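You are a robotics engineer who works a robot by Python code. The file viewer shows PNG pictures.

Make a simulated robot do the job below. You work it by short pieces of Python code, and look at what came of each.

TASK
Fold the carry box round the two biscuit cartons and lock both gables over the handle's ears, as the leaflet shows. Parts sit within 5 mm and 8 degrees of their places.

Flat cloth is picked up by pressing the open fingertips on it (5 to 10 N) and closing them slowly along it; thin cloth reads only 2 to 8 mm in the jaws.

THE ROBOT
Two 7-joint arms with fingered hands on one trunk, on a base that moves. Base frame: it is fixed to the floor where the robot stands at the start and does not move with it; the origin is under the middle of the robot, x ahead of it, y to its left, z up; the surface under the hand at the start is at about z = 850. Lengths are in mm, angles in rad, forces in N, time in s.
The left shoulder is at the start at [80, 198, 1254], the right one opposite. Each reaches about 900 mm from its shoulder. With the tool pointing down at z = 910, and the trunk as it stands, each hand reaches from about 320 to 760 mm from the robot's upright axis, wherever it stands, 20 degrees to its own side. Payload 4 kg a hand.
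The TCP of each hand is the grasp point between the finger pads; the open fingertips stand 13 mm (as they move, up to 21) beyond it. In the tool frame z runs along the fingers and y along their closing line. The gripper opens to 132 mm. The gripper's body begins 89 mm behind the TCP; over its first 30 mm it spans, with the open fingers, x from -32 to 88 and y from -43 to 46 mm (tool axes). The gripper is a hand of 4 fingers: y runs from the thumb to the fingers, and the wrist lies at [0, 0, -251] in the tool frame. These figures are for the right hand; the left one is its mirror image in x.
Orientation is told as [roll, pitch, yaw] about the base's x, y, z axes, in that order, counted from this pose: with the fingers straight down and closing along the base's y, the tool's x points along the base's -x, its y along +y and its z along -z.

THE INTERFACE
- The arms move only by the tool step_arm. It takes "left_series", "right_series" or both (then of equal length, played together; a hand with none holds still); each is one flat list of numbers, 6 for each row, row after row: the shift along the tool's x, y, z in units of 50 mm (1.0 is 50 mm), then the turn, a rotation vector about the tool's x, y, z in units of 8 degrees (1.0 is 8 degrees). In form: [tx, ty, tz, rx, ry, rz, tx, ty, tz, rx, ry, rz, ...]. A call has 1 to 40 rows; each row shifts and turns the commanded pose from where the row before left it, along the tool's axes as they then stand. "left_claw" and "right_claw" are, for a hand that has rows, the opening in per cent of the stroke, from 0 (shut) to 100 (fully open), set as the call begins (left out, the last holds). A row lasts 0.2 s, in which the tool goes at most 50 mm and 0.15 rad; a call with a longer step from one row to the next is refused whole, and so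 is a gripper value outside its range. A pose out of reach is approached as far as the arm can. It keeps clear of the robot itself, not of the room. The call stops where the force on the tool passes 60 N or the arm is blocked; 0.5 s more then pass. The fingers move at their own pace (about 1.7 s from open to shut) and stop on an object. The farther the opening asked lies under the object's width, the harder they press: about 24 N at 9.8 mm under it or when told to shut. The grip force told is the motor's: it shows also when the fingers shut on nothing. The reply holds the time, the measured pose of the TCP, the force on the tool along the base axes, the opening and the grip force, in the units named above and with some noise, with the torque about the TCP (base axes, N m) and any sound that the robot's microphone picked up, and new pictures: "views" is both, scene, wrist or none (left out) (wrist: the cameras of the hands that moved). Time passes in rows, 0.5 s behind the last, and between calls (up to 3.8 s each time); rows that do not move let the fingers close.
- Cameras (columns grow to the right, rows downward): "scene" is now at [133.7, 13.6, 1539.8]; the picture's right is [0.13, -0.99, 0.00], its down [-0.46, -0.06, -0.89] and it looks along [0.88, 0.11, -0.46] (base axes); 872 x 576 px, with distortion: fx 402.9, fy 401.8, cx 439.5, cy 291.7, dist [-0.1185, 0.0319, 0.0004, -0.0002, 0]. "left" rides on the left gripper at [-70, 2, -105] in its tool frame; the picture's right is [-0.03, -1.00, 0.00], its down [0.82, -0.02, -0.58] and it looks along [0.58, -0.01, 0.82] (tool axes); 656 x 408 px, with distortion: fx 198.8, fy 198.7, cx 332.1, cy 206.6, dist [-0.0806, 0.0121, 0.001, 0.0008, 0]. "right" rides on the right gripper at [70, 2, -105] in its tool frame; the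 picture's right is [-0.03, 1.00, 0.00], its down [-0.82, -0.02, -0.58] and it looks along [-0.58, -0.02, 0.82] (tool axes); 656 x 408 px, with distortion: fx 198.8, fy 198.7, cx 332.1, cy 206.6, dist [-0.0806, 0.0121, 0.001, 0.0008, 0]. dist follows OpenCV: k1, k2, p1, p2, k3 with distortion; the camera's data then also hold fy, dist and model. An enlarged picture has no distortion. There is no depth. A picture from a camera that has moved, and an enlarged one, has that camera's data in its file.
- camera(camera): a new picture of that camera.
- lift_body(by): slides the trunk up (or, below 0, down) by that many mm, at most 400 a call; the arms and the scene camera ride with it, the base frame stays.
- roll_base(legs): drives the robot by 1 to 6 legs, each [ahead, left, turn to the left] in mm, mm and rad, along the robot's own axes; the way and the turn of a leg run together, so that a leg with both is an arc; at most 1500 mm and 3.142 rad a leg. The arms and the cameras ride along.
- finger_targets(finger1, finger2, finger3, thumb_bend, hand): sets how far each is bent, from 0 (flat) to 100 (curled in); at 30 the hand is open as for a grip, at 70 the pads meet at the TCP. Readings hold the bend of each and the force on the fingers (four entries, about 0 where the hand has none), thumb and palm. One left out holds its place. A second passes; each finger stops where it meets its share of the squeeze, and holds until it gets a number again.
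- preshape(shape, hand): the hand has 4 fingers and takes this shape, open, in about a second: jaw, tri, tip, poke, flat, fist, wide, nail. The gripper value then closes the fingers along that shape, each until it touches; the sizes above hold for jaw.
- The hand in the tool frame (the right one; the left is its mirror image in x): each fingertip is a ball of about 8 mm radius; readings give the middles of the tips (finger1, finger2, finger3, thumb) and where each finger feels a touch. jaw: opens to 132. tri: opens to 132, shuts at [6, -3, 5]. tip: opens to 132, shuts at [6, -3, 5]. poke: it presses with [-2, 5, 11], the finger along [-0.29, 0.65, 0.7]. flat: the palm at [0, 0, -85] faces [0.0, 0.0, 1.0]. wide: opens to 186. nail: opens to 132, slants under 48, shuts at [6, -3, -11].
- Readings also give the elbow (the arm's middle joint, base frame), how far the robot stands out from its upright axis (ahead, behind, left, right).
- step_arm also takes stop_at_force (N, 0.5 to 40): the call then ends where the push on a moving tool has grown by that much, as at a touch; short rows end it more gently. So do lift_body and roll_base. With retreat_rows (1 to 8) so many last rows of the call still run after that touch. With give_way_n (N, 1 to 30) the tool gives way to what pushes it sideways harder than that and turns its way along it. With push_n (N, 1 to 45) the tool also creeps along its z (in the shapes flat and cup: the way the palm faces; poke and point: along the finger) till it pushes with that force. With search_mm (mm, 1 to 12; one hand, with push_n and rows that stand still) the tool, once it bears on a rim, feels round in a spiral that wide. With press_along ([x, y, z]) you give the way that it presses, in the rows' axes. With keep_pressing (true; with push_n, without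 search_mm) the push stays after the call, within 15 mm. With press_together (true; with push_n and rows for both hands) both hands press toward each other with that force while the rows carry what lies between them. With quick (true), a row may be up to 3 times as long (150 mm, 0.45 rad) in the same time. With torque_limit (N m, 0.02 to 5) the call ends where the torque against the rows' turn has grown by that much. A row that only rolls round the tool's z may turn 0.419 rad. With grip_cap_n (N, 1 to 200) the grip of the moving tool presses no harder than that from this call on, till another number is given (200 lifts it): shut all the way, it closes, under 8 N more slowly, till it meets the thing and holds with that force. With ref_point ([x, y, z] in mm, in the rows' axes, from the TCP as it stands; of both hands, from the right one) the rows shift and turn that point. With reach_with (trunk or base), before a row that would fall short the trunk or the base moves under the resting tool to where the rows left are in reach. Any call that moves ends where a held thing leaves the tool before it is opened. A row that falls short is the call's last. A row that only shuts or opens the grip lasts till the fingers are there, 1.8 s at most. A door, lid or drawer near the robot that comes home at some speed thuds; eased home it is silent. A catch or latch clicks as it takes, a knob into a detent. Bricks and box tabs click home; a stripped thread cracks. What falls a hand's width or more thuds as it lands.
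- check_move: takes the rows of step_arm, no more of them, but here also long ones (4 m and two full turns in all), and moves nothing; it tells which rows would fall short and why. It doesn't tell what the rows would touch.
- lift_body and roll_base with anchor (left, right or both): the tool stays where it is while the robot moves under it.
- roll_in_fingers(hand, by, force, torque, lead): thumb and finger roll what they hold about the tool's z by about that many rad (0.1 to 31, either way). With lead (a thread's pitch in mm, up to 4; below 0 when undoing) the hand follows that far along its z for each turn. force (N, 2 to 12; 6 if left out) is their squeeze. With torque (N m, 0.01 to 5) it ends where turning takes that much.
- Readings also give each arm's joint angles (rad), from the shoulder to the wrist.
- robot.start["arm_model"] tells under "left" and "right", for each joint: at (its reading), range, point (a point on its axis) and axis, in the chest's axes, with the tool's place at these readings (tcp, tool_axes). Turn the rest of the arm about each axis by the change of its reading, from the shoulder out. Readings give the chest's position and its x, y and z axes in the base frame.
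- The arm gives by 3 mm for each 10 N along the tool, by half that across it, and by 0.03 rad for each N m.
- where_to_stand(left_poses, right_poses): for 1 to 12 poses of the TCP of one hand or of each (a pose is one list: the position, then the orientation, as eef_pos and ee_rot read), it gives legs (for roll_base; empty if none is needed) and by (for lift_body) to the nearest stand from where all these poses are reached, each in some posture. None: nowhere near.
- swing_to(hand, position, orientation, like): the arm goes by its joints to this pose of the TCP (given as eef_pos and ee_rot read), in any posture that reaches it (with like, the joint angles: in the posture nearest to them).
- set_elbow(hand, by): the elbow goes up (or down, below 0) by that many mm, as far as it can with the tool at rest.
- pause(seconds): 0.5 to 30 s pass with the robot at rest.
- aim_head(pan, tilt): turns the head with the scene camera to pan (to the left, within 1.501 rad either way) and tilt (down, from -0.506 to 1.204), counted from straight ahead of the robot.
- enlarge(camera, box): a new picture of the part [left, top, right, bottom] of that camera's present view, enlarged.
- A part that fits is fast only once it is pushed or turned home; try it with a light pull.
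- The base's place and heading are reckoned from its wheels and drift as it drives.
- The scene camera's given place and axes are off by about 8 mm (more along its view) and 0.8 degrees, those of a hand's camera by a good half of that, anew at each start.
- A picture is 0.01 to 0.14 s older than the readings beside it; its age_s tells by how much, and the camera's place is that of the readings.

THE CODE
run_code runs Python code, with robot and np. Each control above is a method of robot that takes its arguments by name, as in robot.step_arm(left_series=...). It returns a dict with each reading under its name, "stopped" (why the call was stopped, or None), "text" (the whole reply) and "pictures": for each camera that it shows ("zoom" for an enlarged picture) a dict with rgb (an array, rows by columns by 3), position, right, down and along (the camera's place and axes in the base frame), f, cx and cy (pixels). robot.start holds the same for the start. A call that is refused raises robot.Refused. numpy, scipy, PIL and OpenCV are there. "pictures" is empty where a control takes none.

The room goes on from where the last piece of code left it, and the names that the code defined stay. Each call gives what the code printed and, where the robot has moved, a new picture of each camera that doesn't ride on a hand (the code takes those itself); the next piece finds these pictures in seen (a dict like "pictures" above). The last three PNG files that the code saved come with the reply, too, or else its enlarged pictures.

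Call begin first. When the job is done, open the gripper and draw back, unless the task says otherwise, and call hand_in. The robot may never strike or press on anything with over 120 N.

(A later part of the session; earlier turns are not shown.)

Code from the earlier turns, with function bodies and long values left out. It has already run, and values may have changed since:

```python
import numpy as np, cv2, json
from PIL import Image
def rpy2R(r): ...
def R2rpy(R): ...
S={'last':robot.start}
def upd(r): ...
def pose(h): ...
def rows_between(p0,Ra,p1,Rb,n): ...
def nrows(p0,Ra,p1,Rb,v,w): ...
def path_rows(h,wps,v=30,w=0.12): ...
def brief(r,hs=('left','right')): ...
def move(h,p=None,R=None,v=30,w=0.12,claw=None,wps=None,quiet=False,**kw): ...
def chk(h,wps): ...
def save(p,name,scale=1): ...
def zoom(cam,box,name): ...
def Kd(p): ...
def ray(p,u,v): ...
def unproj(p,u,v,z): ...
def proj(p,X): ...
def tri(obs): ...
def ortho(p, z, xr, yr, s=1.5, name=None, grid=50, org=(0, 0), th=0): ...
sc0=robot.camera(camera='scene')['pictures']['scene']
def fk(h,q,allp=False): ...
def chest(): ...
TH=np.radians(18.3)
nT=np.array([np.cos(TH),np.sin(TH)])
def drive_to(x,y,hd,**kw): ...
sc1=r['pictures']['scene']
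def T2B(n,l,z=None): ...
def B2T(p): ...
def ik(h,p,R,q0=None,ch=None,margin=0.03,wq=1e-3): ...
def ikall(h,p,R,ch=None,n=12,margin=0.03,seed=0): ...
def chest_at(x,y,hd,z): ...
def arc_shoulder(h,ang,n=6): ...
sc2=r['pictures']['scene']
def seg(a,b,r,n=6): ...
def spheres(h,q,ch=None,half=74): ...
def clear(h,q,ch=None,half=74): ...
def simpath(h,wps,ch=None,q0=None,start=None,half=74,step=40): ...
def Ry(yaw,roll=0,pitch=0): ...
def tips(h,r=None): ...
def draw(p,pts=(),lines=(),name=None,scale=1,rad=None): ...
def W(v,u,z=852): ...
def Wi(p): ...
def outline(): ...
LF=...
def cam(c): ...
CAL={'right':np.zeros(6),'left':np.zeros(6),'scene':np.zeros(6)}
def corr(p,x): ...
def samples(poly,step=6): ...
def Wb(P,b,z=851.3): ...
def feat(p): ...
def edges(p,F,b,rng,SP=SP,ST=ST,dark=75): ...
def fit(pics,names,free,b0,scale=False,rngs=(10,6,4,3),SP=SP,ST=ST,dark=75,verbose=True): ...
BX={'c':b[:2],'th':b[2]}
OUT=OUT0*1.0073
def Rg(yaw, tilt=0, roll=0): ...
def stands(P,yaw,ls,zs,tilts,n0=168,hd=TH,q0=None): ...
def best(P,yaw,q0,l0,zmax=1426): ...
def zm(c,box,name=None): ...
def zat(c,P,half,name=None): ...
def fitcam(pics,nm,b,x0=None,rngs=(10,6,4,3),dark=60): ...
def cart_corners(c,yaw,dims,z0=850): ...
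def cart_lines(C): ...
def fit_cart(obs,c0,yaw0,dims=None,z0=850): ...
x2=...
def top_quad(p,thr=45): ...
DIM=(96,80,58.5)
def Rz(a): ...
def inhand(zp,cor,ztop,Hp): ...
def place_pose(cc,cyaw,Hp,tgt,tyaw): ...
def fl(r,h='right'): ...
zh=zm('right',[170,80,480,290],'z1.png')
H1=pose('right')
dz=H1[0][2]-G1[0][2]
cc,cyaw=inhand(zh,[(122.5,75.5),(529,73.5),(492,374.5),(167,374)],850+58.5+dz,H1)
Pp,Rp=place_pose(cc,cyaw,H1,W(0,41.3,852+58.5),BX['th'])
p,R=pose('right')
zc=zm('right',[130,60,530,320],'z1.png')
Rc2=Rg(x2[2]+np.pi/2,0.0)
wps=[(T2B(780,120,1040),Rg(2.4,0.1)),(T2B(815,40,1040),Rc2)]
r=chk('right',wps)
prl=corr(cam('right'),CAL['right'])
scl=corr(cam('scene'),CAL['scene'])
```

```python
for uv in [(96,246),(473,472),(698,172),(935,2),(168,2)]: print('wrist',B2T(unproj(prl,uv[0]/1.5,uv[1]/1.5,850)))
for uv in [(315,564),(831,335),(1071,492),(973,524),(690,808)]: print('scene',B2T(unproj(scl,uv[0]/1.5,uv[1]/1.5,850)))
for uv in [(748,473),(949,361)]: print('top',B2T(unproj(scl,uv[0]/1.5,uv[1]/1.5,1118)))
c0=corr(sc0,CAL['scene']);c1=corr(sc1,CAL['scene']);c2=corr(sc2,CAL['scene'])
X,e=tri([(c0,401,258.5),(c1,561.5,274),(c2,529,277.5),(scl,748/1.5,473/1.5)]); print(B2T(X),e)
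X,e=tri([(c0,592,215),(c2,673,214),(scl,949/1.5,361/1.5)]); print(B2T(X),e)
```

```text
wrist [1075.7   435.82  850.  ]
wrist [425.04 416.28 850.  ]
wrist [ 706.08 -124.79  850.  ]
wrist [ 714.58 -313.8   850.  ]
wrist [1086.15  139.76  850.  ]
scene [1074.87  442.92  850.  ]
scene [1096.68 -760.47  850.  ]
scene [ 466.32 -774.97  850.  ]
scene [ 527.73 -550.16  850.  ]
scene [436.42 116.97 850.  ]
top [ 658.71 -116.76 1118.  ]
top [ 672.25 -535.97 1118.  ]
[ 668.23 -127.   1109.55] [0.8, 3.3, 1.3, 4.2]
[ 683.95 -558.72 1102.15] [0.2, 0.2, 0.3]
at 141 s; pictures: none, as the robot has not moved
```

```python
LF=np.array([T2B(510+150*a+17*b,-115-432*b,850+(1118-850)*a) for a in np.linspace(0,1,22) for b in np.linspace(0,1,40)])
q=np.array(S['last']['right_joint angles'])
for l in range(300,-200,-60):
    g=T2B(165+(312-l)*0.03,l); print(l,clear('right',q,chest_at(g[0],g[1],TH,1407)),end='; ')
print()
P2=np.array([x2[0],x2[1],898.])
for l in (-60,-100,-140,-200):
  for zc_ in (1400,1425):
    g=T2B(182,l); ch=chest_at(g[0],g[1],0.345,zc_)
    for tl in (0,-0.1):
        qq,ep,er=ik('right',P2,Rg(x2[2]+np.pi/2,tl),np.array([0.3,1.0,0.1,0.25,2.7,1.5,-1.5]),ch); print(l,zc_,tl,qq,round(ep,1),clear('right',qq,ch))
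```

```text
300 [117. 199. 227.]; 240 [ 84. 197. 227.]; 180 [ 78. 195. 227.]; 120 [ 77. 193. 227.]; 60 [ 77. 192. 227.]; 0 [ 76. 190. 227.]; -60 [ 76. 188. 227.]; -120 [ 75. 186. 227.]; -180 [ 75. 184. 227.]; 
-60 1400 0 [ 0.4   0.73  0.43  0.21  2.64  1.65 -1.77] 0.0 [ 13. 200.  80.]
-60 1400 -0.1 [ 0.41  1.17 -0.21  0.33  2.67  1.65 -1.79] 0.9 [ 28. 193.  82.]
-60 1425 0 [ 0.4   0.84  0.26  0.19  2.69  1.54 -1.72] 0.0 [ 24. 200.  80.]
-60 1425 -0.1 [ 0.41  1.13 -0.21  0.33  2.71  1.57 -1.75] 5.1 [ 33. 199.  84.]
-100 1400 0 [ 0.33  0.6   0.52  0.33  2.6   1.75 -1.74] 0.0 [  3. 200.  80.]
-100 1400 -0.1 [ 0.35  0.92  0.29  0.06  2.69  1.63 -1.72] 0.0 [ 30. 192.  82.]
-100 1425 0 [ 0.33  0.67  0.4   0.3   2.65  1.64 -1.7 ] 0.0 [ 13. 200.  80.]
-100 1425 -0.1 [ 0.35  1.09 -0.13  0.27  2.7   1.59 -1.7 ] 0.0 [ 34. 192.  82.]
-140 1400 0 [ 0.26  0.52  0.57  0.41  2.57  1.81 -1.7 ] 0.0 [ -3. 200.  80.]
-140 1400 -0.1 [ 0.28  0.75  0.48  0.11  2.66  1.71 -1.68] 0.0 [ 20. 192.  82.]
-140 1425 0 [ 0.26  0.57  0.46  0.4   2.62  1.72 -1.66] 0.0 [  6. 200.  80.]
-140 1425 -0.1 [ 0.28  0.85  0.29  0.11  2.7   1.6  -1.64] 0.0 [ 32. 192.  82.]
-200 1400 0 [ 0.15  0.44  0.59  0.5   2.55  1.87 -1.62] 0.0 [ -9. 200.  80.]
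-200 1400 -0.1 [ 0.18  0.61  0.56  0.26  2.62  1.82 -1.63] 0.0 [  7. 192.  82.]
-200 1425 0 [ 0.15  0.49  0.49  0.49  2.59  1.78 -1.58] 0.0 [  0. 200.  80.]
-200 1425 -0.1 [ 0.18  0.67  0.43  0.24  2.66  1.72 -1.59] 0.0 [ 18. 192.  82.]
at 141 s; pictures: none, as the robot has not moved
```

```python
r=upd(robot.lift_body(by=15))
g=T2B(165,-100); r=drive_to(g[0],g[1],0.335); brief(r); print(B2T(np.array(r['robot x, y, heading'][:2])),B2T(pose('right')[0]),clear('right',r['right_joint angles']),r['chest position'])
upd(robot.aim_head(pan=-0.45,tilt=0.85))
pr=corr(cam('right'),CAL['right']); draw(pr,[],cart_lines(cart_corners(x2[:2],x2[2],DIM)),'c.png',1.5);
```

```text
base [188.7, -46.9, 0.338] None
left pos [351.1, 644.6, 1151.4] rot [0.002, -0.001, 0.838] F [1.1, 0.5, 0.2] w 132.1 gf 0.1 ff [0.0, 0.1, 0.1, 0.0, 0.0, 0.0]
right pos [887.3, -93.9, 1056.7] rot [0.001, 0.004, 2.807] F [-0.1, -0.6, -0.2] w 131.3 gf 0.2 ff [0.1, 0.0, 0.1, 0.0, 0.0, 0.1]
[ 164.43 -103.78] [ 812.94 -367.76 1056.7 ] [ 67. 192. 240.] [194.3, -45.3, 1421.5]
at 146 s; pictures: scene, c.png
```

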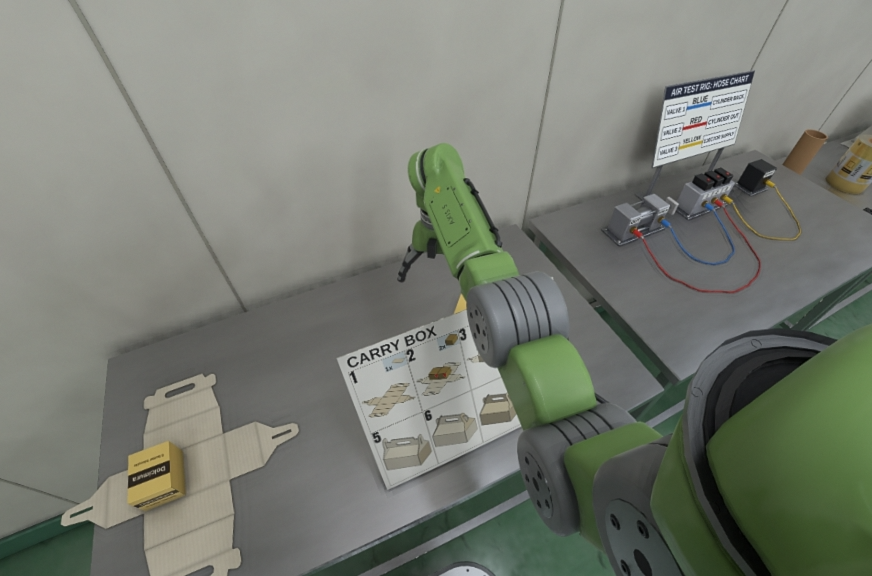

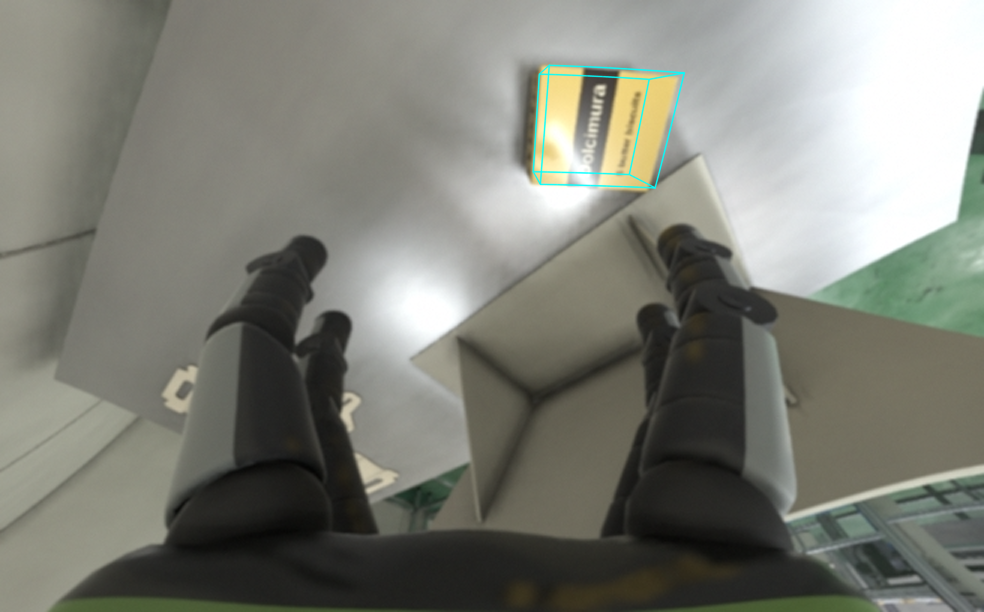

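```python
scl2=corr(cam('scene'),CAL['scene'])
print('top left by scene',B2T(unproj(scl2,336,359,1118)),B2T(unproj(scl2,466,311,1118)))
def ray_to_n(p,u,v,n):
    o,w=ray(p,u,v); t=(n-nT@o[:2])/(nT@w[:2]); return B2T(o+w*t)
for uv in [(800,516),(980,468)]: print('wrist top edge',ray_to_n(pr,uv[0]/1.5,uv[1]/1.5,668),ray_to_n(pr,uv[0]/1.5,uv[1]/1.5,680))
for uv in [(412,358),(700,154)]: print('plate',B2T(unproj(pr,uv[0]/1.5,uv[1]/1.5,852)))
Rc2=Rg(x2[2]+np.pi/2,-0.1)
wps=[(np.array([x2[0]+4,x2[1]+4,1035]),Rc2)]
simpath('right',wps); r=chk('right',wps)
move('right',wps=wps,v=15,stop_at_force=6); upd(robot.pause(seconds=0.5))
print(S['last']['right_joint angles'],S['last']['chest position'],clear('right',S['last']['right_joint angles']))
zc=zat('right',np.r_[x2[:2],890],110,'z1.png')
```

```text
top left by scene [ 658.11 -121.36 1118.  ] [ 663.29 -355.62 1118.  ]
wrist top edge [ 668.   -424.75 1117.82] [ 680.   -423.66 1120.58]
wrist top edge [ 668.   -485.74 1116.17] [ 680.   -480.89 1119.04]
plate [ 702.02 -124.57  852.  ]
plate [ 716.7  -542.83  852.  ]
  -> [ 807. -462. 1035.] q [ 0.32  0.84  0.59  0.14  2.49  2.05 -1.88] err 0 0.00 clear leaflet,wall,table [ 69. 187. 219.]
every row is in reach
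right fingertips at the last pose, as now bent (base frame): [[903.0, -261.0, 1026.0], [869.0, -249.0, 1030.0], [921.0, -110.0, 1031.0], [954.0, -122.0, 1027.0]]
right pos [912.5, -186.5, 1034.7] rot [0.004, -0.103, 2.789] F [0.4, -0.7, 0.3] w 131.3 gf 0.3 ff [0.1, 0.0, 0.0, 0.0, 0.0, 0.1]
[0.321, 0.826, 0.597, 0.204, 2.443, 2.129, -1.932] [194.4, -45.1, 1408.3] [ 69. 188. 220.]
at 151 s; pictures: scene, z1.png
```

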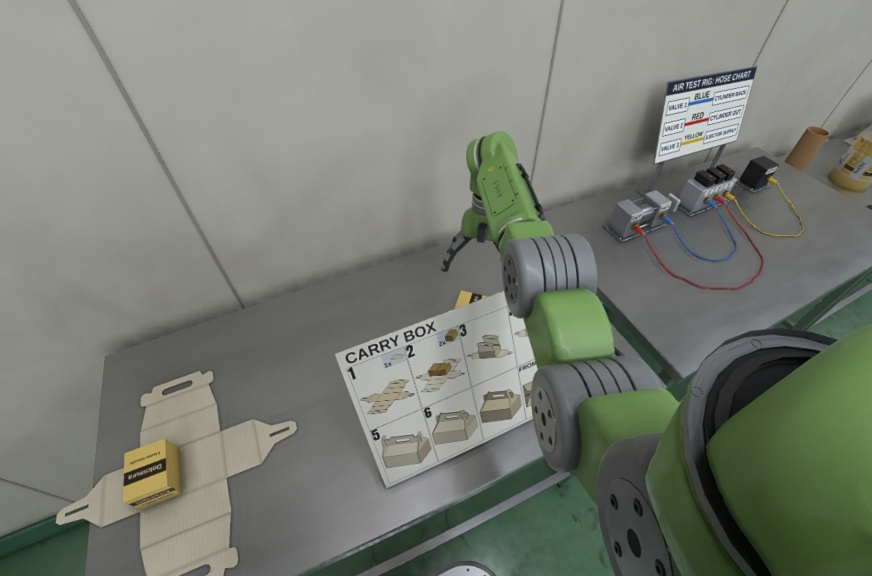

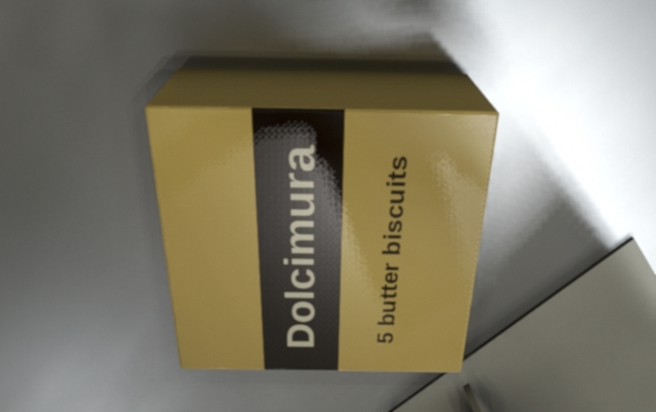

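```python
x2=fit_cart([(zc,uv,'t') for uv in [(146,106),(498.5,113.5),(462,372.5),(180,368.5)]],x2[:2],x2[2],dims=DIM)
Rc2=Rg(x2[2]+np.pi/2,-0.08); Pc2=np.array([x2[0],x2[1],889.])-Rc2[:,2]*5
def st(h='right'):
    r=S['last']; print('   q',r[h+'_joint angles'],'chest z',r['chest position'][2],'clear',clear(h,r[h+'_joint angles']),'T',B2T(pose(h)[0]))
wps=[(Pc2+[0,0,85],Rc2),(Pc2+[0,0,45],Rc2),(Pc2,Rc2)]
simpath('right',wps); r=chk('right',wps)
move('right',wps=wps[:1],v=10,stop_at_force=5); st()
```

```text
carton [ 903.57 -184.99    1.19] deg 68.3 [ 799.78 -459.34] res 3.9 [1, 2, 3, 0]
  -> [ 800. -460.  979.] q [ 0.31  0.75  0.52  0.28  2.51  1.99 -1.83] err 0 0.00 clear leaflet,wall,table [ 69. 192. 162.]
  -> [ 800. -460.  939.] q [ 0.31  0.82  0.35  0.29  2.59  1.85 -1.76] err 0 0.00 clear leaflet,wall,table [ 43. 197. 122.]
  -> [ 800. -460.  894.] q [ 0.31  1.08 -0.1   0.3   2.69  1.62 -1.66] err 0 0.00 clear leaflet,wall,table [ 23. 197.  77.]
every row is in reach
right fingertips at the last pose, as now bent (base frame): [[892.0, -259.0, 886.0], [859.0, -246.0, 890.0], [914.0, -108.0, 890.0], [947.0, -122.0, 887.0]]
right pos [903.5, -184.0, 978.7] rot [0.002, -0.079, 2.763] F [0.7, 0.7, 0.2] w 131.3 gf 0.0 ff [0.0, 0.1, 0.0, 0.0, 0.1, 0.0]
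   q [0.314, 0.719, 0.552, 0.314, 2.494, 2.033, -1.847] chest z 1405.1 clear [ 67. 199. 165.] T [ 800.03 -458.39  978.7 ]
at 154 s; pictures: scene
```

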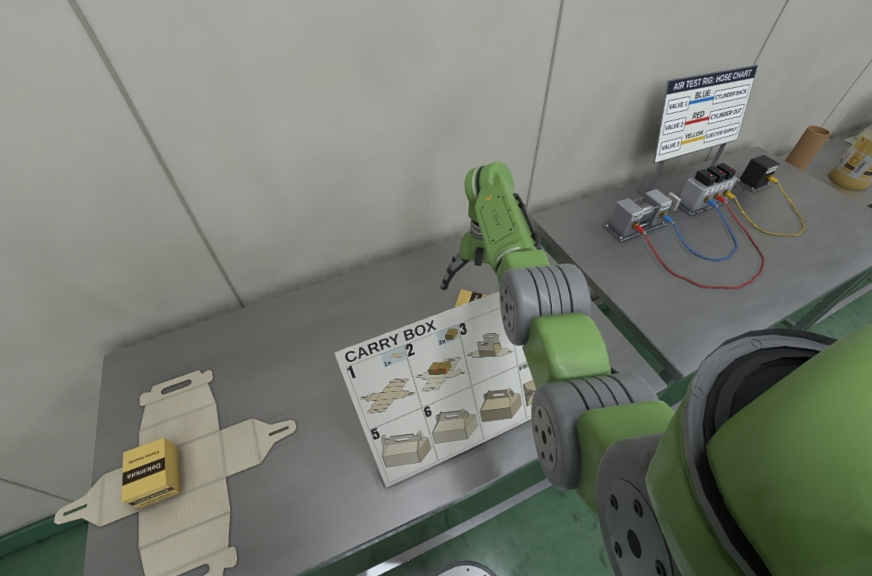

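```python
r=upd(robot.lift_body(by=20,anchor='right')); print(r['stopped']); st()
r=upd(robot.set_elbow(hand='right',by=25)); print(r['stopped']); st()
move('right',Pc2+[0,0,45],Rc2,v=6,stop_at_force=4); st()
pr=corr(cam('right'),CAL['right']); draw(pr,tips('right'),cart_lines(cart_corners(x2[:2],x2[2],DIM)),'c.png',1.5,rad=8);
```

```text
None
   q [0.316, 0.733, 0.503, 0.311, 2.524, 1.977, -1.819] chest z 1421.0 clear [ 72. 198. 165.] T [ 799.71 -457.44  978.7 ]
None
   q [0.316, 0.768, 0.522, 0.171, 2.583, 1.859, -1.763] chest z 1432.0 clear [ 83. 199. 163.] T [ 799.78 -457.56  978.6 ]
right pos [905.0, -186.0, 941.8] rot [-0.004, -0.084, 2.765] F [0.2, 0.1, 0.7] w 131.3 gf 0.1 ff [0.1, 0.1, 0.0, 0.0, 0.0, 0.1]
   q [0.321, 0.82, 0.356, 0.246, 2.616, 1.805, -1.745] chest z 1420.6 clear [ 52. 198. 127.] T [ 800.83 -460.76  941.8 ]
at 158 s; pictures: scene, c.png
```

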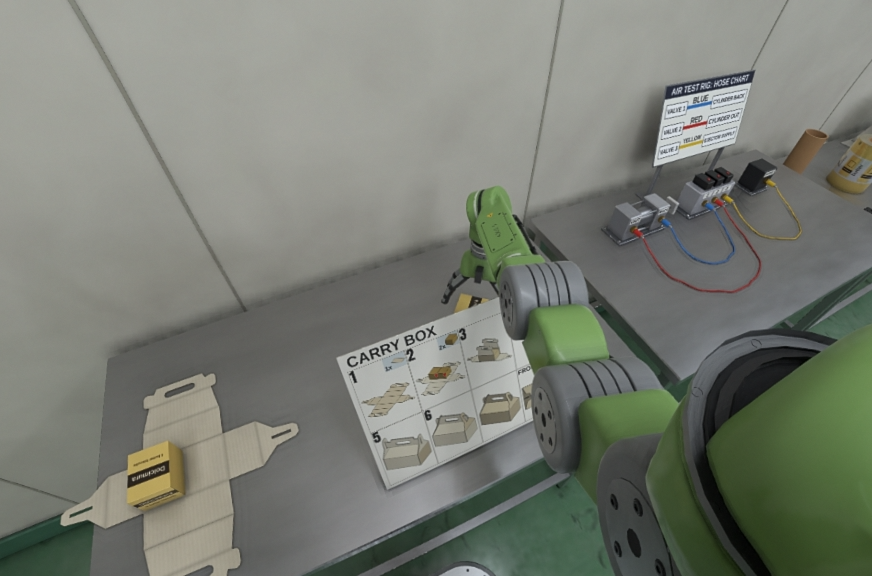

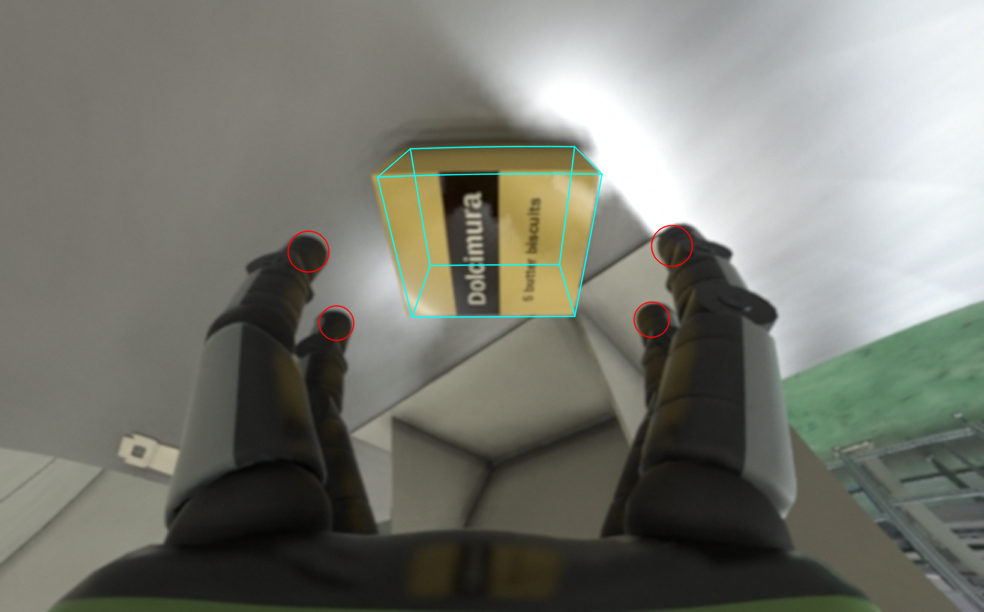

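```python
move('right',Pc2+[1,1,20],Rc2,v=5,stop_at_force=4); st()
if clear('right',S['last']['right_joint angles'])[0]>28:
    move('right',Pc2+[1,1,0],Rc2,v=5,stop_at_force=4); st()
pr=corr(cam('right'),CAL['right']); draw(pr,tips('right'),cart_lines(cart_corners(x2[:2],x2[2],DIM)),'c.png',1.5,rad=8);
```

```text
right pos [904.1, -184.4, 911.7] rot [0.001, -0.078, 2.763] F [0.8, 0.1, 0.3] w 131.3 gf 0.0 ff [0.0, 0.0, 0.0, 0.1, 0.1, 0.0]
   q [0.314, 0.916, 0.161, 0.271, 2.656, 1.7, -1.691] chest z 1417.6 clear [ 34. 197.  98.] T [ 800.48 -458.95  911.7 ]
right pos [904.5, -184.3, 898.9] rot [0.001, -0.078, 2.763] F [-0.6, -0.8, 0.3] w 131.3 gf 0.2 ff [0.0, 0.1, 0.0, 0.0, 0.0, 0.0]
   q [0.314, 1.009, 0.007, 0.274, 2.688, 1.625, -1.662] chest z 1417.6 clear [ 28. 198.  84.] T [ 800.89 -458.99  898.9 ]
at 162 s; pictures: scene, c.png
```

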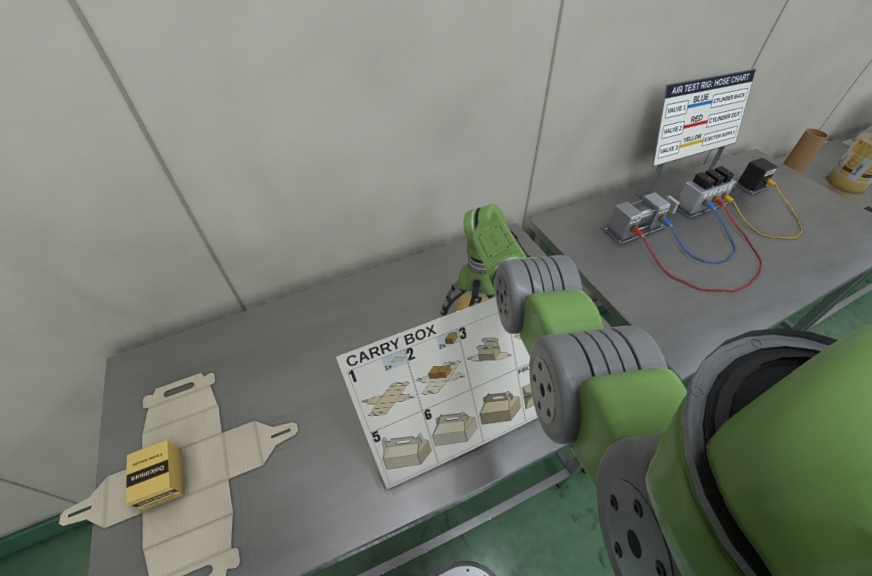

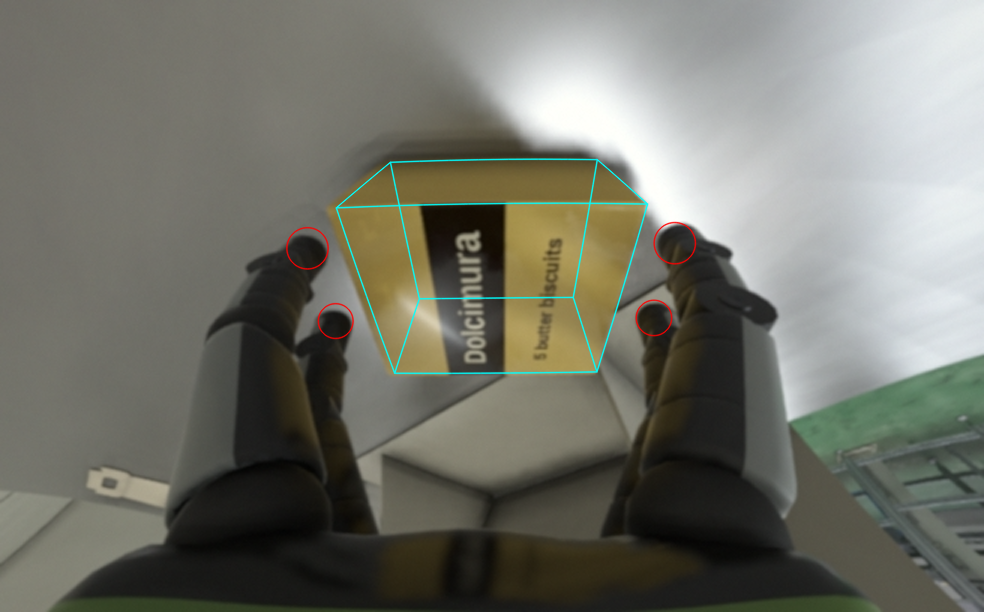

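```python
p,R=pose('right')
move('right',p+[0.5,1.2,-6],R,v=3,stop_at_force=4); st()
r=upd(robot.step_arm(right_series=[0]*6*8,right_claw=0,grip_cap_n=12)); brief(r,('right',)); fl(r); print(r.get('right_touch'))
G1=pose('right'); ims=[cam('right')['rgb']]
r=move('right',G1[0]+[0,0,8],G1[1],v=3); fl(r)
r=upd(robot.pause(seconds=1.5)); ims.append(cam('right')['rgb'])
if r['right_gripper_width']>85:
    r=move('right',G1[0]+[0,0,28],G1[1],v=5); fl(r); st()
ims.append(cam('right')['rgb'])
Image.fromarray(np.hstack([i[60:300,170:480] for i in ims])).save('c.png')
```

```text
right pos [903.4, -182.1, 893.1] rot [0.001, -0.078, 2.763] F [-0.1, -0.2, 0.4] w 131.3 gf 0.0 ff [0.0, 0.0, 0.1, 0.0, 0.0, 0.1]
   q [0.312, 1.054, -0.115, 0.356, 2.686, 1.632, -1.663] chest z 1416.3 clear [ 22. 198.  78.] T [ 800.53 -456.55  893.1 ]
right pos [903.6, -182.1, 893.2] rot [0.001, -0.078, 2.763] F [-0.8, -0.5, -0.1] w 90.1 gf 11.9 ff [10.8, 10.3, 10.1, 0.1, 10.5, 0.0]
   tips [[18.3, 51.2, 5.6], [-17.7, 51.0, 5.0], [-18.9, -53.9, 4.6], [17.8, -54.1, 6.5]] bend [43.0, 44.0, 42.0, 43.0]
[[19.5, 46.0, 5.4], [-17.7, 45.7, 4.9], [-18.7, -48.9, 4.9], [17.3, -47.7, 6.8]]
right pos [904.2, -182.3, 900.4] rot [0.001, -0.078, 2.763] F [0.4, 0.0, -0.8] w 90.2 gf 12.1 ff [10.8, 10.1, 10.2, 0.0, 10.8, 0.0]
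   tips [[18.0, 52.2, 6.3], [-17.7, 51.0, 5.0], [-18.9, -53.9, 4.6], [17.8, -54.1, 6.5]] bend [43.0, 44.0, 42.0, 43.0]
right pos [903.0, -183.3, 921.5] rot [0.001, -0.078, 2.763] F [-0.1, -0.2, -0.8] w 90.2 gf 12.0 ff [10.7, 10.1, 10.2, 0.0, 10.7, 0.0]
   tips [[18.6, 51.8, 4.8], [-17.7, 51.0, 5.0], [-18.9, -53.9, 4.6], [17.8, -54.1, 6.5]] bend [43.0, 44.0, 42.0, 43.0]
   q [0.312, 0.89, 0.033, 0.552, 2.576, 1.874, -1.766] chest z 1418.5 clear [ 26. 199. 108.] T [ 799.78 -457.56  921.5 ]
at 171 s; pictures: scene, c.png
```

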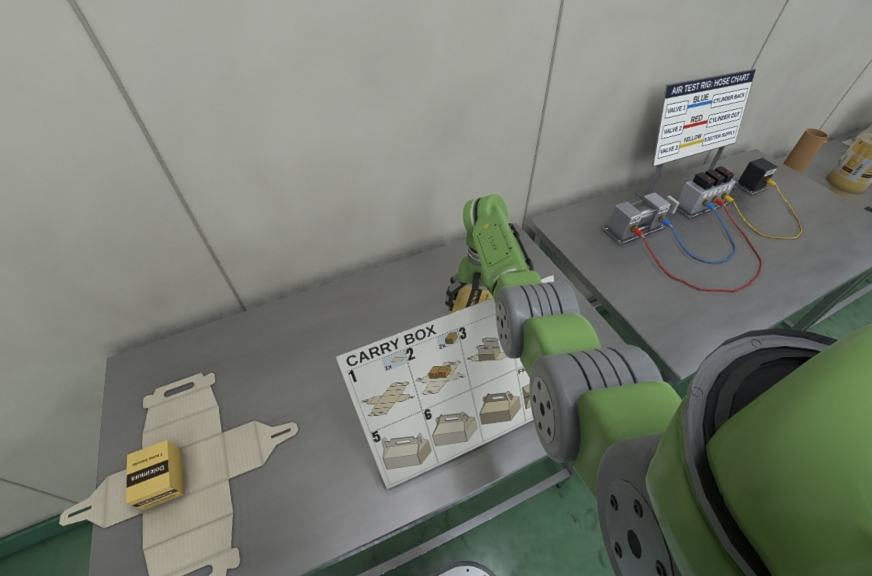

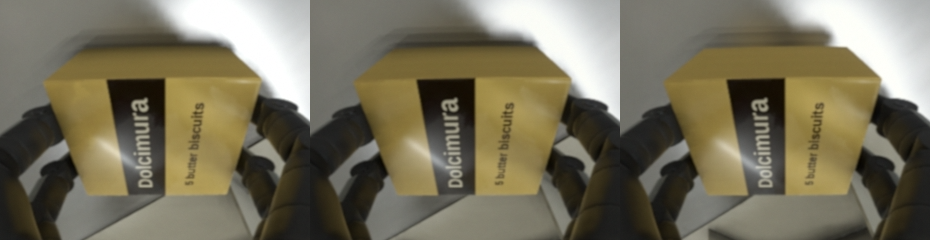

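```python
r=upd(robot.set_elbow(hand='right',by=35)); print(r['stopped']); st()
p,R=pose('right')
r=move('right',p+T2B(12,0,14),R,v=4); fl(r); st()
q=np.array(S['last']['right_joint angles']); cz=S['last']['chest position'][2]
for l in range(-100,340,50):
    g=T2B(164-(l+104)*0.03,l); print(l,clear('right',q,chest_at(g[0],g[1],0.338,cz)),end='; ')
```

```text
None
   q [0.312, 0.942, 0.04, 0.384, 2.644, 1.726, -1.7] chest z 1432.1 clear [ 39. 198. 105.] T [ 800.19 -457.6   921.  ]
right pos [916.4, -178.7, 936.4] rot [0.001, -0.076, 2.763] F [1.1, 0.8, -1.3] w 90.2 gf 11.9 ff [10.7, 10.2, 10.2, 0.1, 10.7, 0.0]
   tips [[18.6, 51.8, 4.8], [-17.7, 51.0, 5.0], [-18.9, -53.9, 4.6], [17.8, -54.1, 6.5]] bend [43.0, 44.0, 42.0, 43.0]
   q [0.307, 1.115, -0.112, 0.316, 2.672, 1.663, -1.669] chest z 1432.1 clear [ 62. 186. 120.] T [ 813.94 -457.41  936.4 ]
-100 [ 62. 190. 122.]; -50 [ 62. 191. 122.]; 0 [ 62. 193. 122.]; 50 [ 62. 194. 122.]; 100 [ 63. 196. 122.]; 150 [ 63. 197. 122.]; 200 [ 63. 199. 122.]; 250 [ 68. 200. 122.]; 300 [ 89. 202. 122.];
at 174 s; pictures: scene
```

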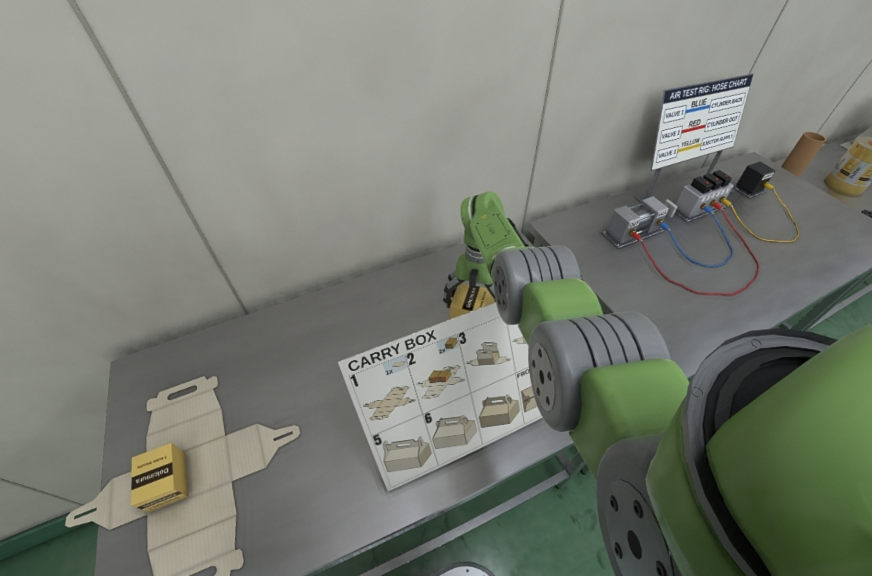

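```python
g=T2B(150,265); r=drive_to(g[0],g[1],0.345,stop_at_force=10); brief(r); fl(r); st(); print(B2T(np.array(r['robot x, y, heading'][:2])))
upd(robot.aim_head(pan=-0.1,tilt=0.9))
zh=zm('right',[170,80,480,290],'z1.png'); H1=pose('right')
```

```text
base [62.5, 304.1, 0.346] None
left pos [220.0, 994.4, 1174.3] rot [0.0, 0.0, 0.847] F [0.0, 0.3, 0.0] w 132.1 gf 0.0 ff [0.2, 0.0, 0.0, 0.1, 0.1, 0.0]
right pos [790.8, 175.4, 936.7] rot [0.002, -0.079, 2.772] F [0.4, 0.0, -1.4] w 90.2 gf 12.1 ff [10.9, 10.4, 11.1, 0.0, 10.2, 0.1]
   tips [[18.6, 51.8, 4.8], [-17.7, 51.0, 5.0], [-17.5, -54.5, 5.2], [17.8, -54.1, 6.5]] bend [43.0, 44.0, 42.0, 43.0]
   q [0.307, 1.126, -0.124, 0.314, 2.674, 1.658, -1.667] chest z 1434.0 clear [ 78. 194. 123.] T [805.88 -81.78 936.7 ]
[154.82 269.1 ]
at 183 s; pictures: scene, z1.png
```

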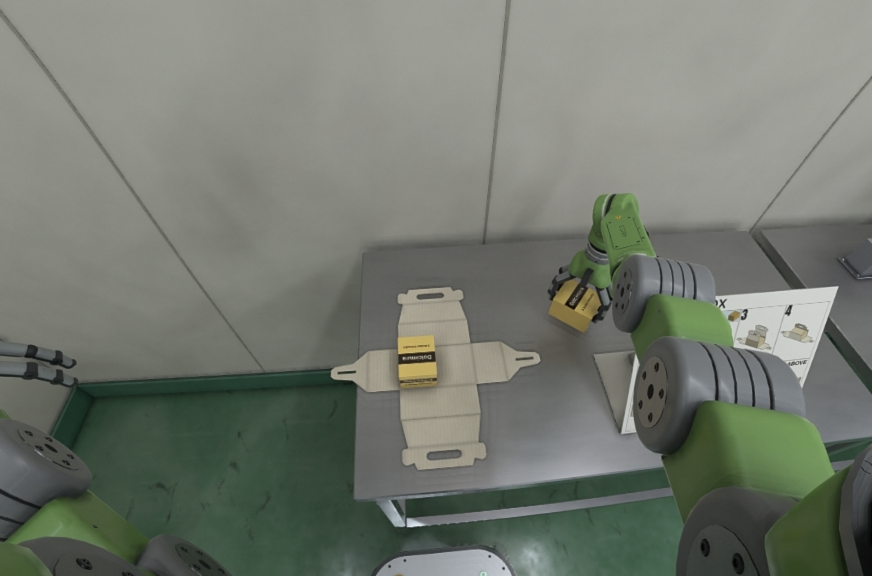

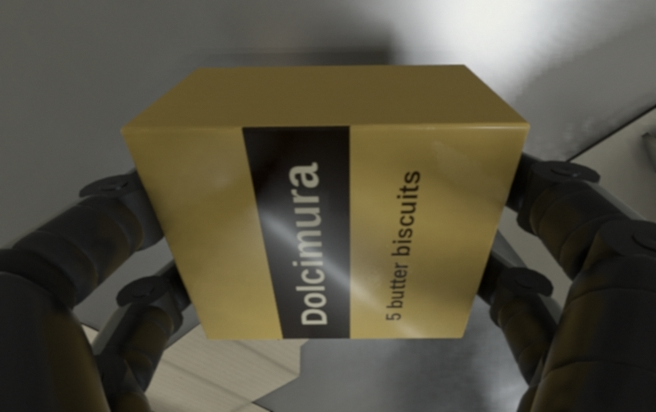

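```python
dz=H1[0][2]-G1[0][2]
cc,cyaw=inhand(zh,[(121.5,129),(529.5,125),(462,337.5),(206,338.5)],850+58.5+dz,H1)
xx=fit_cart([(zh,uv,'t') for uv in [(121.5,129),(529.5,125),(462,337.5),(206,338.5)]]+[(zh,(198,68.5),'b'),(zh,(465,64.5),'b')],cc,cyaw,z0=850+dz)
zs=zat('scene',W(0,0),360)
b,_=fit([zs['raw']],['scene'],[],[*BX['c'],BX['th'],1],rngs=(12,10,6,3,2),dark=60)
BX={'c':b[:2],'th':b[2]}
draw(zs,[],outline()+cart_lines(cart_corners(W(0,41.3),BX['th'],DIM,852)),'z1.png');
```

```text
centre [792.89 173.69 952.  ] yaw 68.47796078531971 [94.8, 79.9, 95.7, 79.4]
carton [792.68 173.79   1.2   95.52  79.84  58.1 ] deg 68.7 [807.16 -83.89] res 1.0 [1, 2, 3, 0, 5, 6]
n [218] medres 0.19 b [594.57 461.81] [709.5  251.76] th 0.3515 scale 1.0000 {}
at 183 s; pictures: z1.png
```

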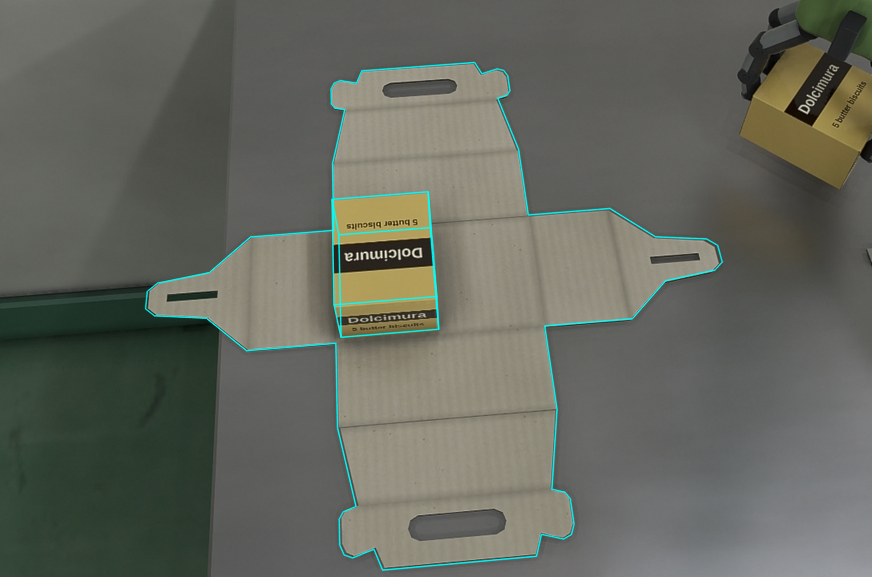

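```python
cc=np.array([792.75,173.75,850+58.5+dz]); cyaw=np.radians(68.6)
Pp,Rp=place_pose(cc,cyaw,H1,W(0,-41.3,852+58.5),BX['th'])
uL=W(0,1)-W(0,0); vF=W(1,0)-W(0,0); UP=np.array([0,0,1.])
wps=[(T2B(790,20,925),H1[1]),(Pp-uL*60+UP*18,Rp),(Pp-uL*10+UP*12,Rp)]
simpath('right',wps); r=chk('right',wps)
if 'every row' in r['text']:
    r=move('right',wps=wps,v=12,w=0.06); fl(r); upd(robot.pause(seconds=0.5)); st()
    pr=cam('right')
    b,_=fit([pr],['right'],[],[*BX['c'],BX['th'],1],rngs=(6,4,3))
    draw(corr(pr,CAL['right']),[],[Wb(OUT,b)],'c.png',1.5)
```

```text
-> [790.  20. 925.] q [ 0.14  0.72  0.16  0.63  2.56  1.93 -1.62] err 0 0.00 clear leaflet,wall,table [ 77. 197. 108.]
  -> [712. 152. 913.] q [-0.11  0.27  0.32  1.15  2.48  2.13 -0.63] err 0 0.00 clear leaflet,wall,table [117. 226.  96.]
  -> [710. 202. 907.] q [-0.21  0.31  0.28  1.12  2.51  2.08 -0.5 ] err 0 0.00 clear leaflet,wall,table [208. 286.  90.]
every row is in reach
right fingertips at the last pose, as now bent (base frame): [[567.0, 382.0, 902.0], [556.0, 416.0, 905.0], [654.0, 452.0, 904.0], [667.0, 418.0, 902.0]]
right pos [610.3, 416.9, 908.9] rot [-0.001, -0.077, 1.93] F [-0.8, 0.4, -1.0] w 90.5 gf 12.2 ff [10.8, 10.2, 11.2, 0.0, 10.1, 0.0]
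   tips [[17.4, 51.9, 5.9], [-17.7, 51.0, 5.0], [-17.5, -54.5, 5.2], [17.8, -54.1, 6.5]] bend [43.0, 44.0, 42.0, 43.0]
   q [-0.211, 0.284, 0.316, 1.115, 2.505, 2.094, -0.504] chest z 1431.8 clear [230. 289.  94.] T [708.92 203.39 907.1 ]
n [67] medres 0.38 b [592.88 462.44] [708.09 252.89] th 0.3566 scale 1.0000 {}
at 190 s; pictures: scene, c.png
```

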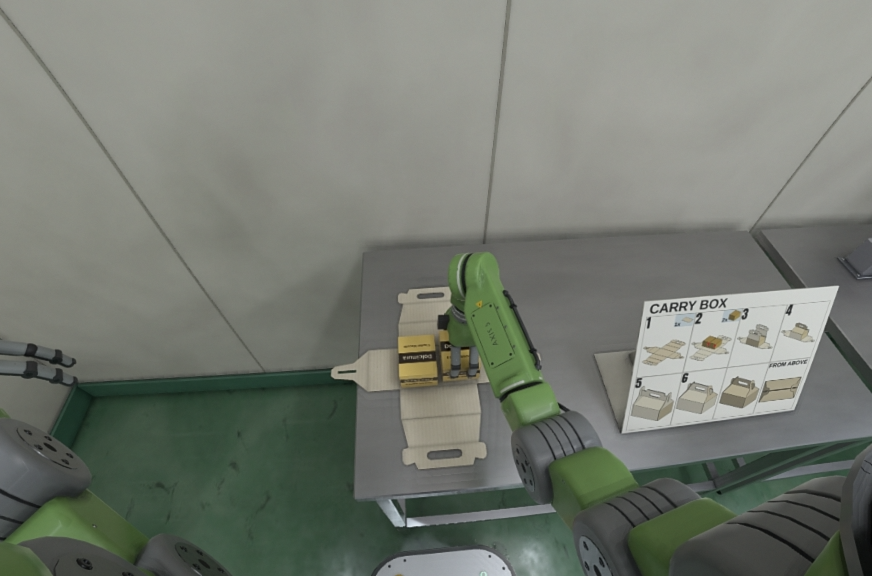

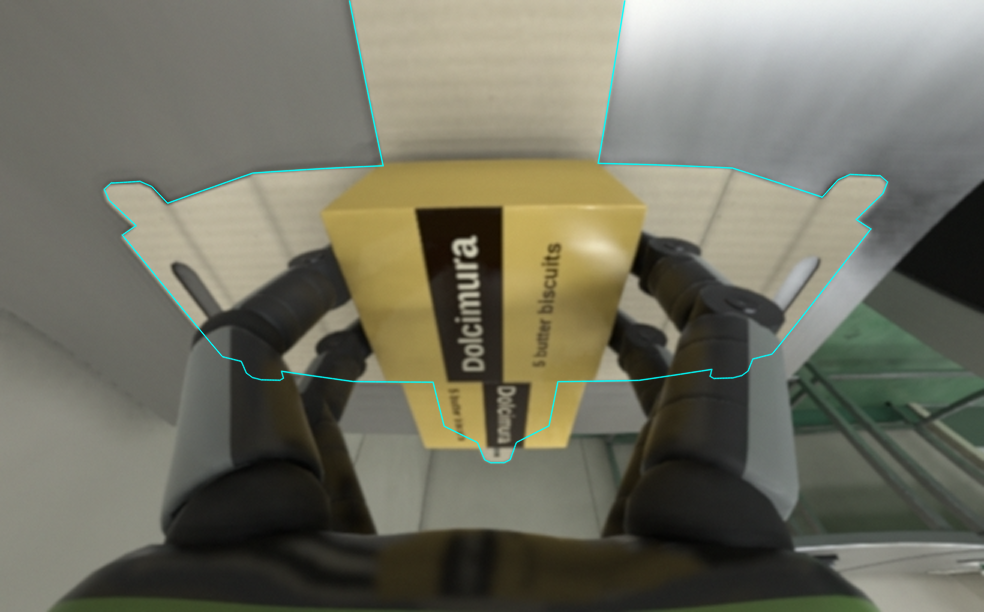

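```python
BX={'c':np.array([593.3,462.3]),'th':0.354}
Pp,Rp=place_pose(cc,cyaw,H1,W(0,-41.3,852+58.5),BX['th'])
r=move('right',Pp+UP*4,Rp,v=3); upd(robot.pause(seconds=0.5)); print(Wi(pose('right')[0])-Wi(Pp))
zs=zat('scene',W(0,0,880),130,'z1.png')
zr=zm('right',[190,60,470,240],'z2.png')
```

```text
right pos [606.9, 425.2, 900.5] rot [0.002, -0.077, 1.917] F [0.4, 1.0, -0.4] w 90.5 gf 12.1 ff [10.8, 10.4, 11.1, 0.0, 10.0, 0.0]
[ 0.9  -0.25  5.4 ]
at 192 s; pictures: scene, z1.png, z2.png
```

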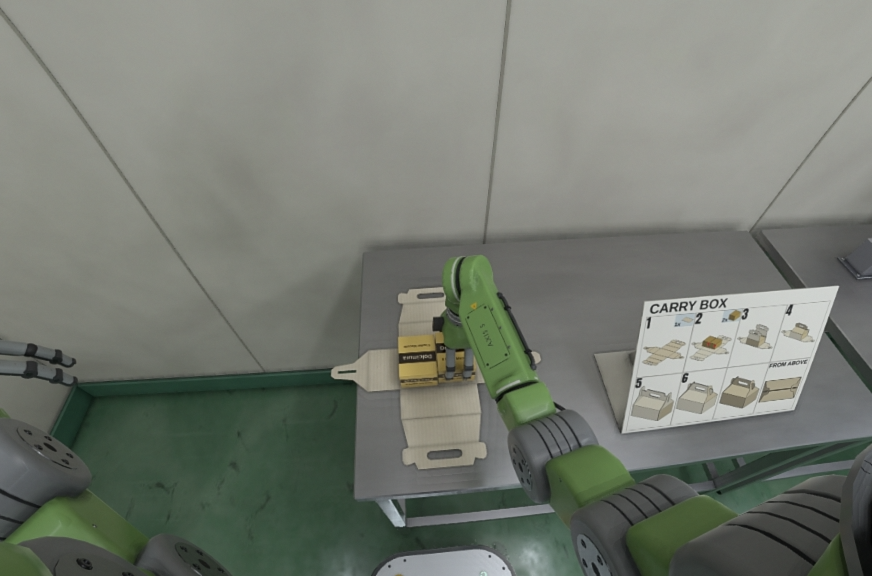

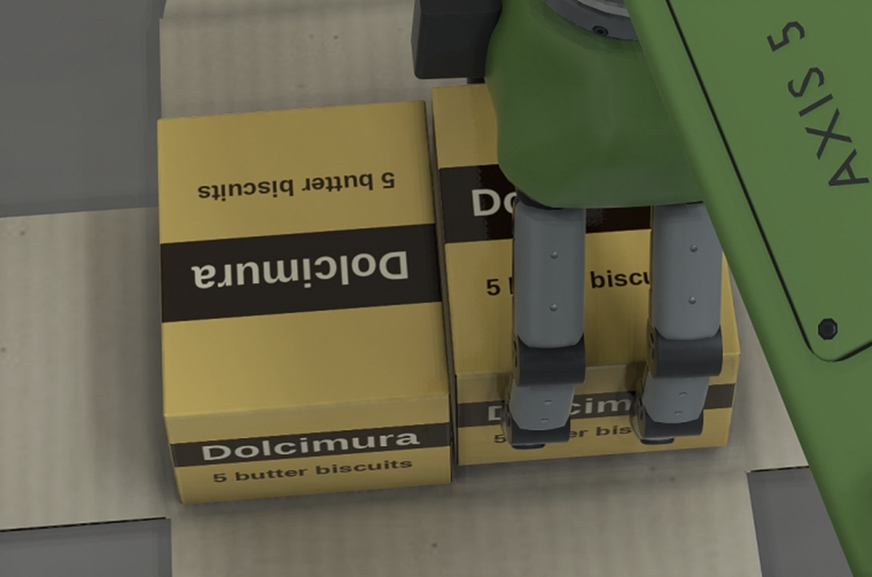

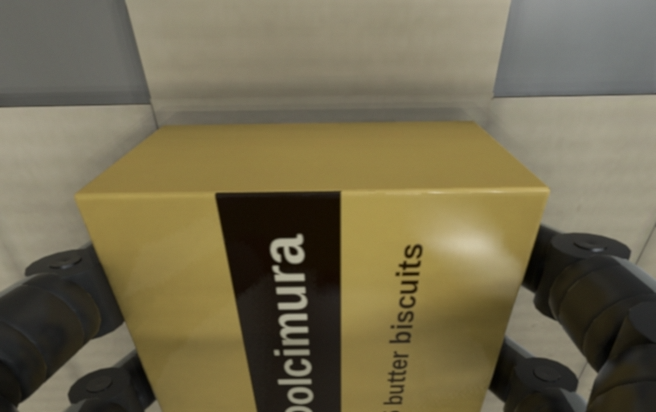

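```python
p,R=pose('right')
r=move('right',p-vF*1.5-UP*2,R,v=1.5)
p,R=pose('right')
r=move('right',p-UP*7,R,v=1,stop_at_force=2.5); print(Wi(pose('right')[0])-Wi(Pp))
r=upd(robot.step_arm(right_series=[0]*6*6,right_claw=100)); brief(r,('right',))
p,R=pose('right')
r=move('right',wps=[(p+UP*70,R),(p+UP*110-uL*130+vF*30,R)],v=20)
upd(robot.pause(seconds=0.5))
zs=zat('scene',W(0,0,880),130,'z1.png')
draw(zs,[],outline()+cart_lines(cart_corners(W(0,41.3),BX['th'],DIM,852))+cart_lines(cart_corners(W(0,-41.3),BX['th'],DIM,852)),'z2.png');
```

```text
right pos [606.5, 425.3, 898.7] rot [-0.001, -0.075, 1.919] F [-0.2, 0.6, -1.3] w 90.5 gf 12.1 ff [10.8, 10.3, 11.2, 0.0, 10.0, 0.0]
right pos [605.7, 424.8, 894.9] rot [-0.001, -0.075, 1.919] F [0.1, 1.4, 0.3] w 90.2 gf 11.8 ff [10.8, 10.5, 11.2, 0.0, 10.2, 0.0]
STOPPED stopped in row 7 (right hand): the force on the tool changed by as much as was asked; the commanded pose now lies on the row's line, as far along as the tool got
[-0.39  0.01 -0.3 ]
right pos [604.4, 425.2, 898.2] rot [0.0, -0.078, 1.917] F [-0.1, 0.6, -0.7] w 131.8 gf 0.0 ff [0.0, 0.1, 0.1, 0.1, 0.0, 0.0]
right pos [679.3, 313.8, 1007.5] rot [0.001, -0.079, 1.919] F [0.5, 0.1, -0.3] w 131.8 gf 0.1 ff [0.0, 0.0, 0.0, 0.1, 0.0, 0.0]
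at 201 s; pictures: scene, z1.png, z2.png
```

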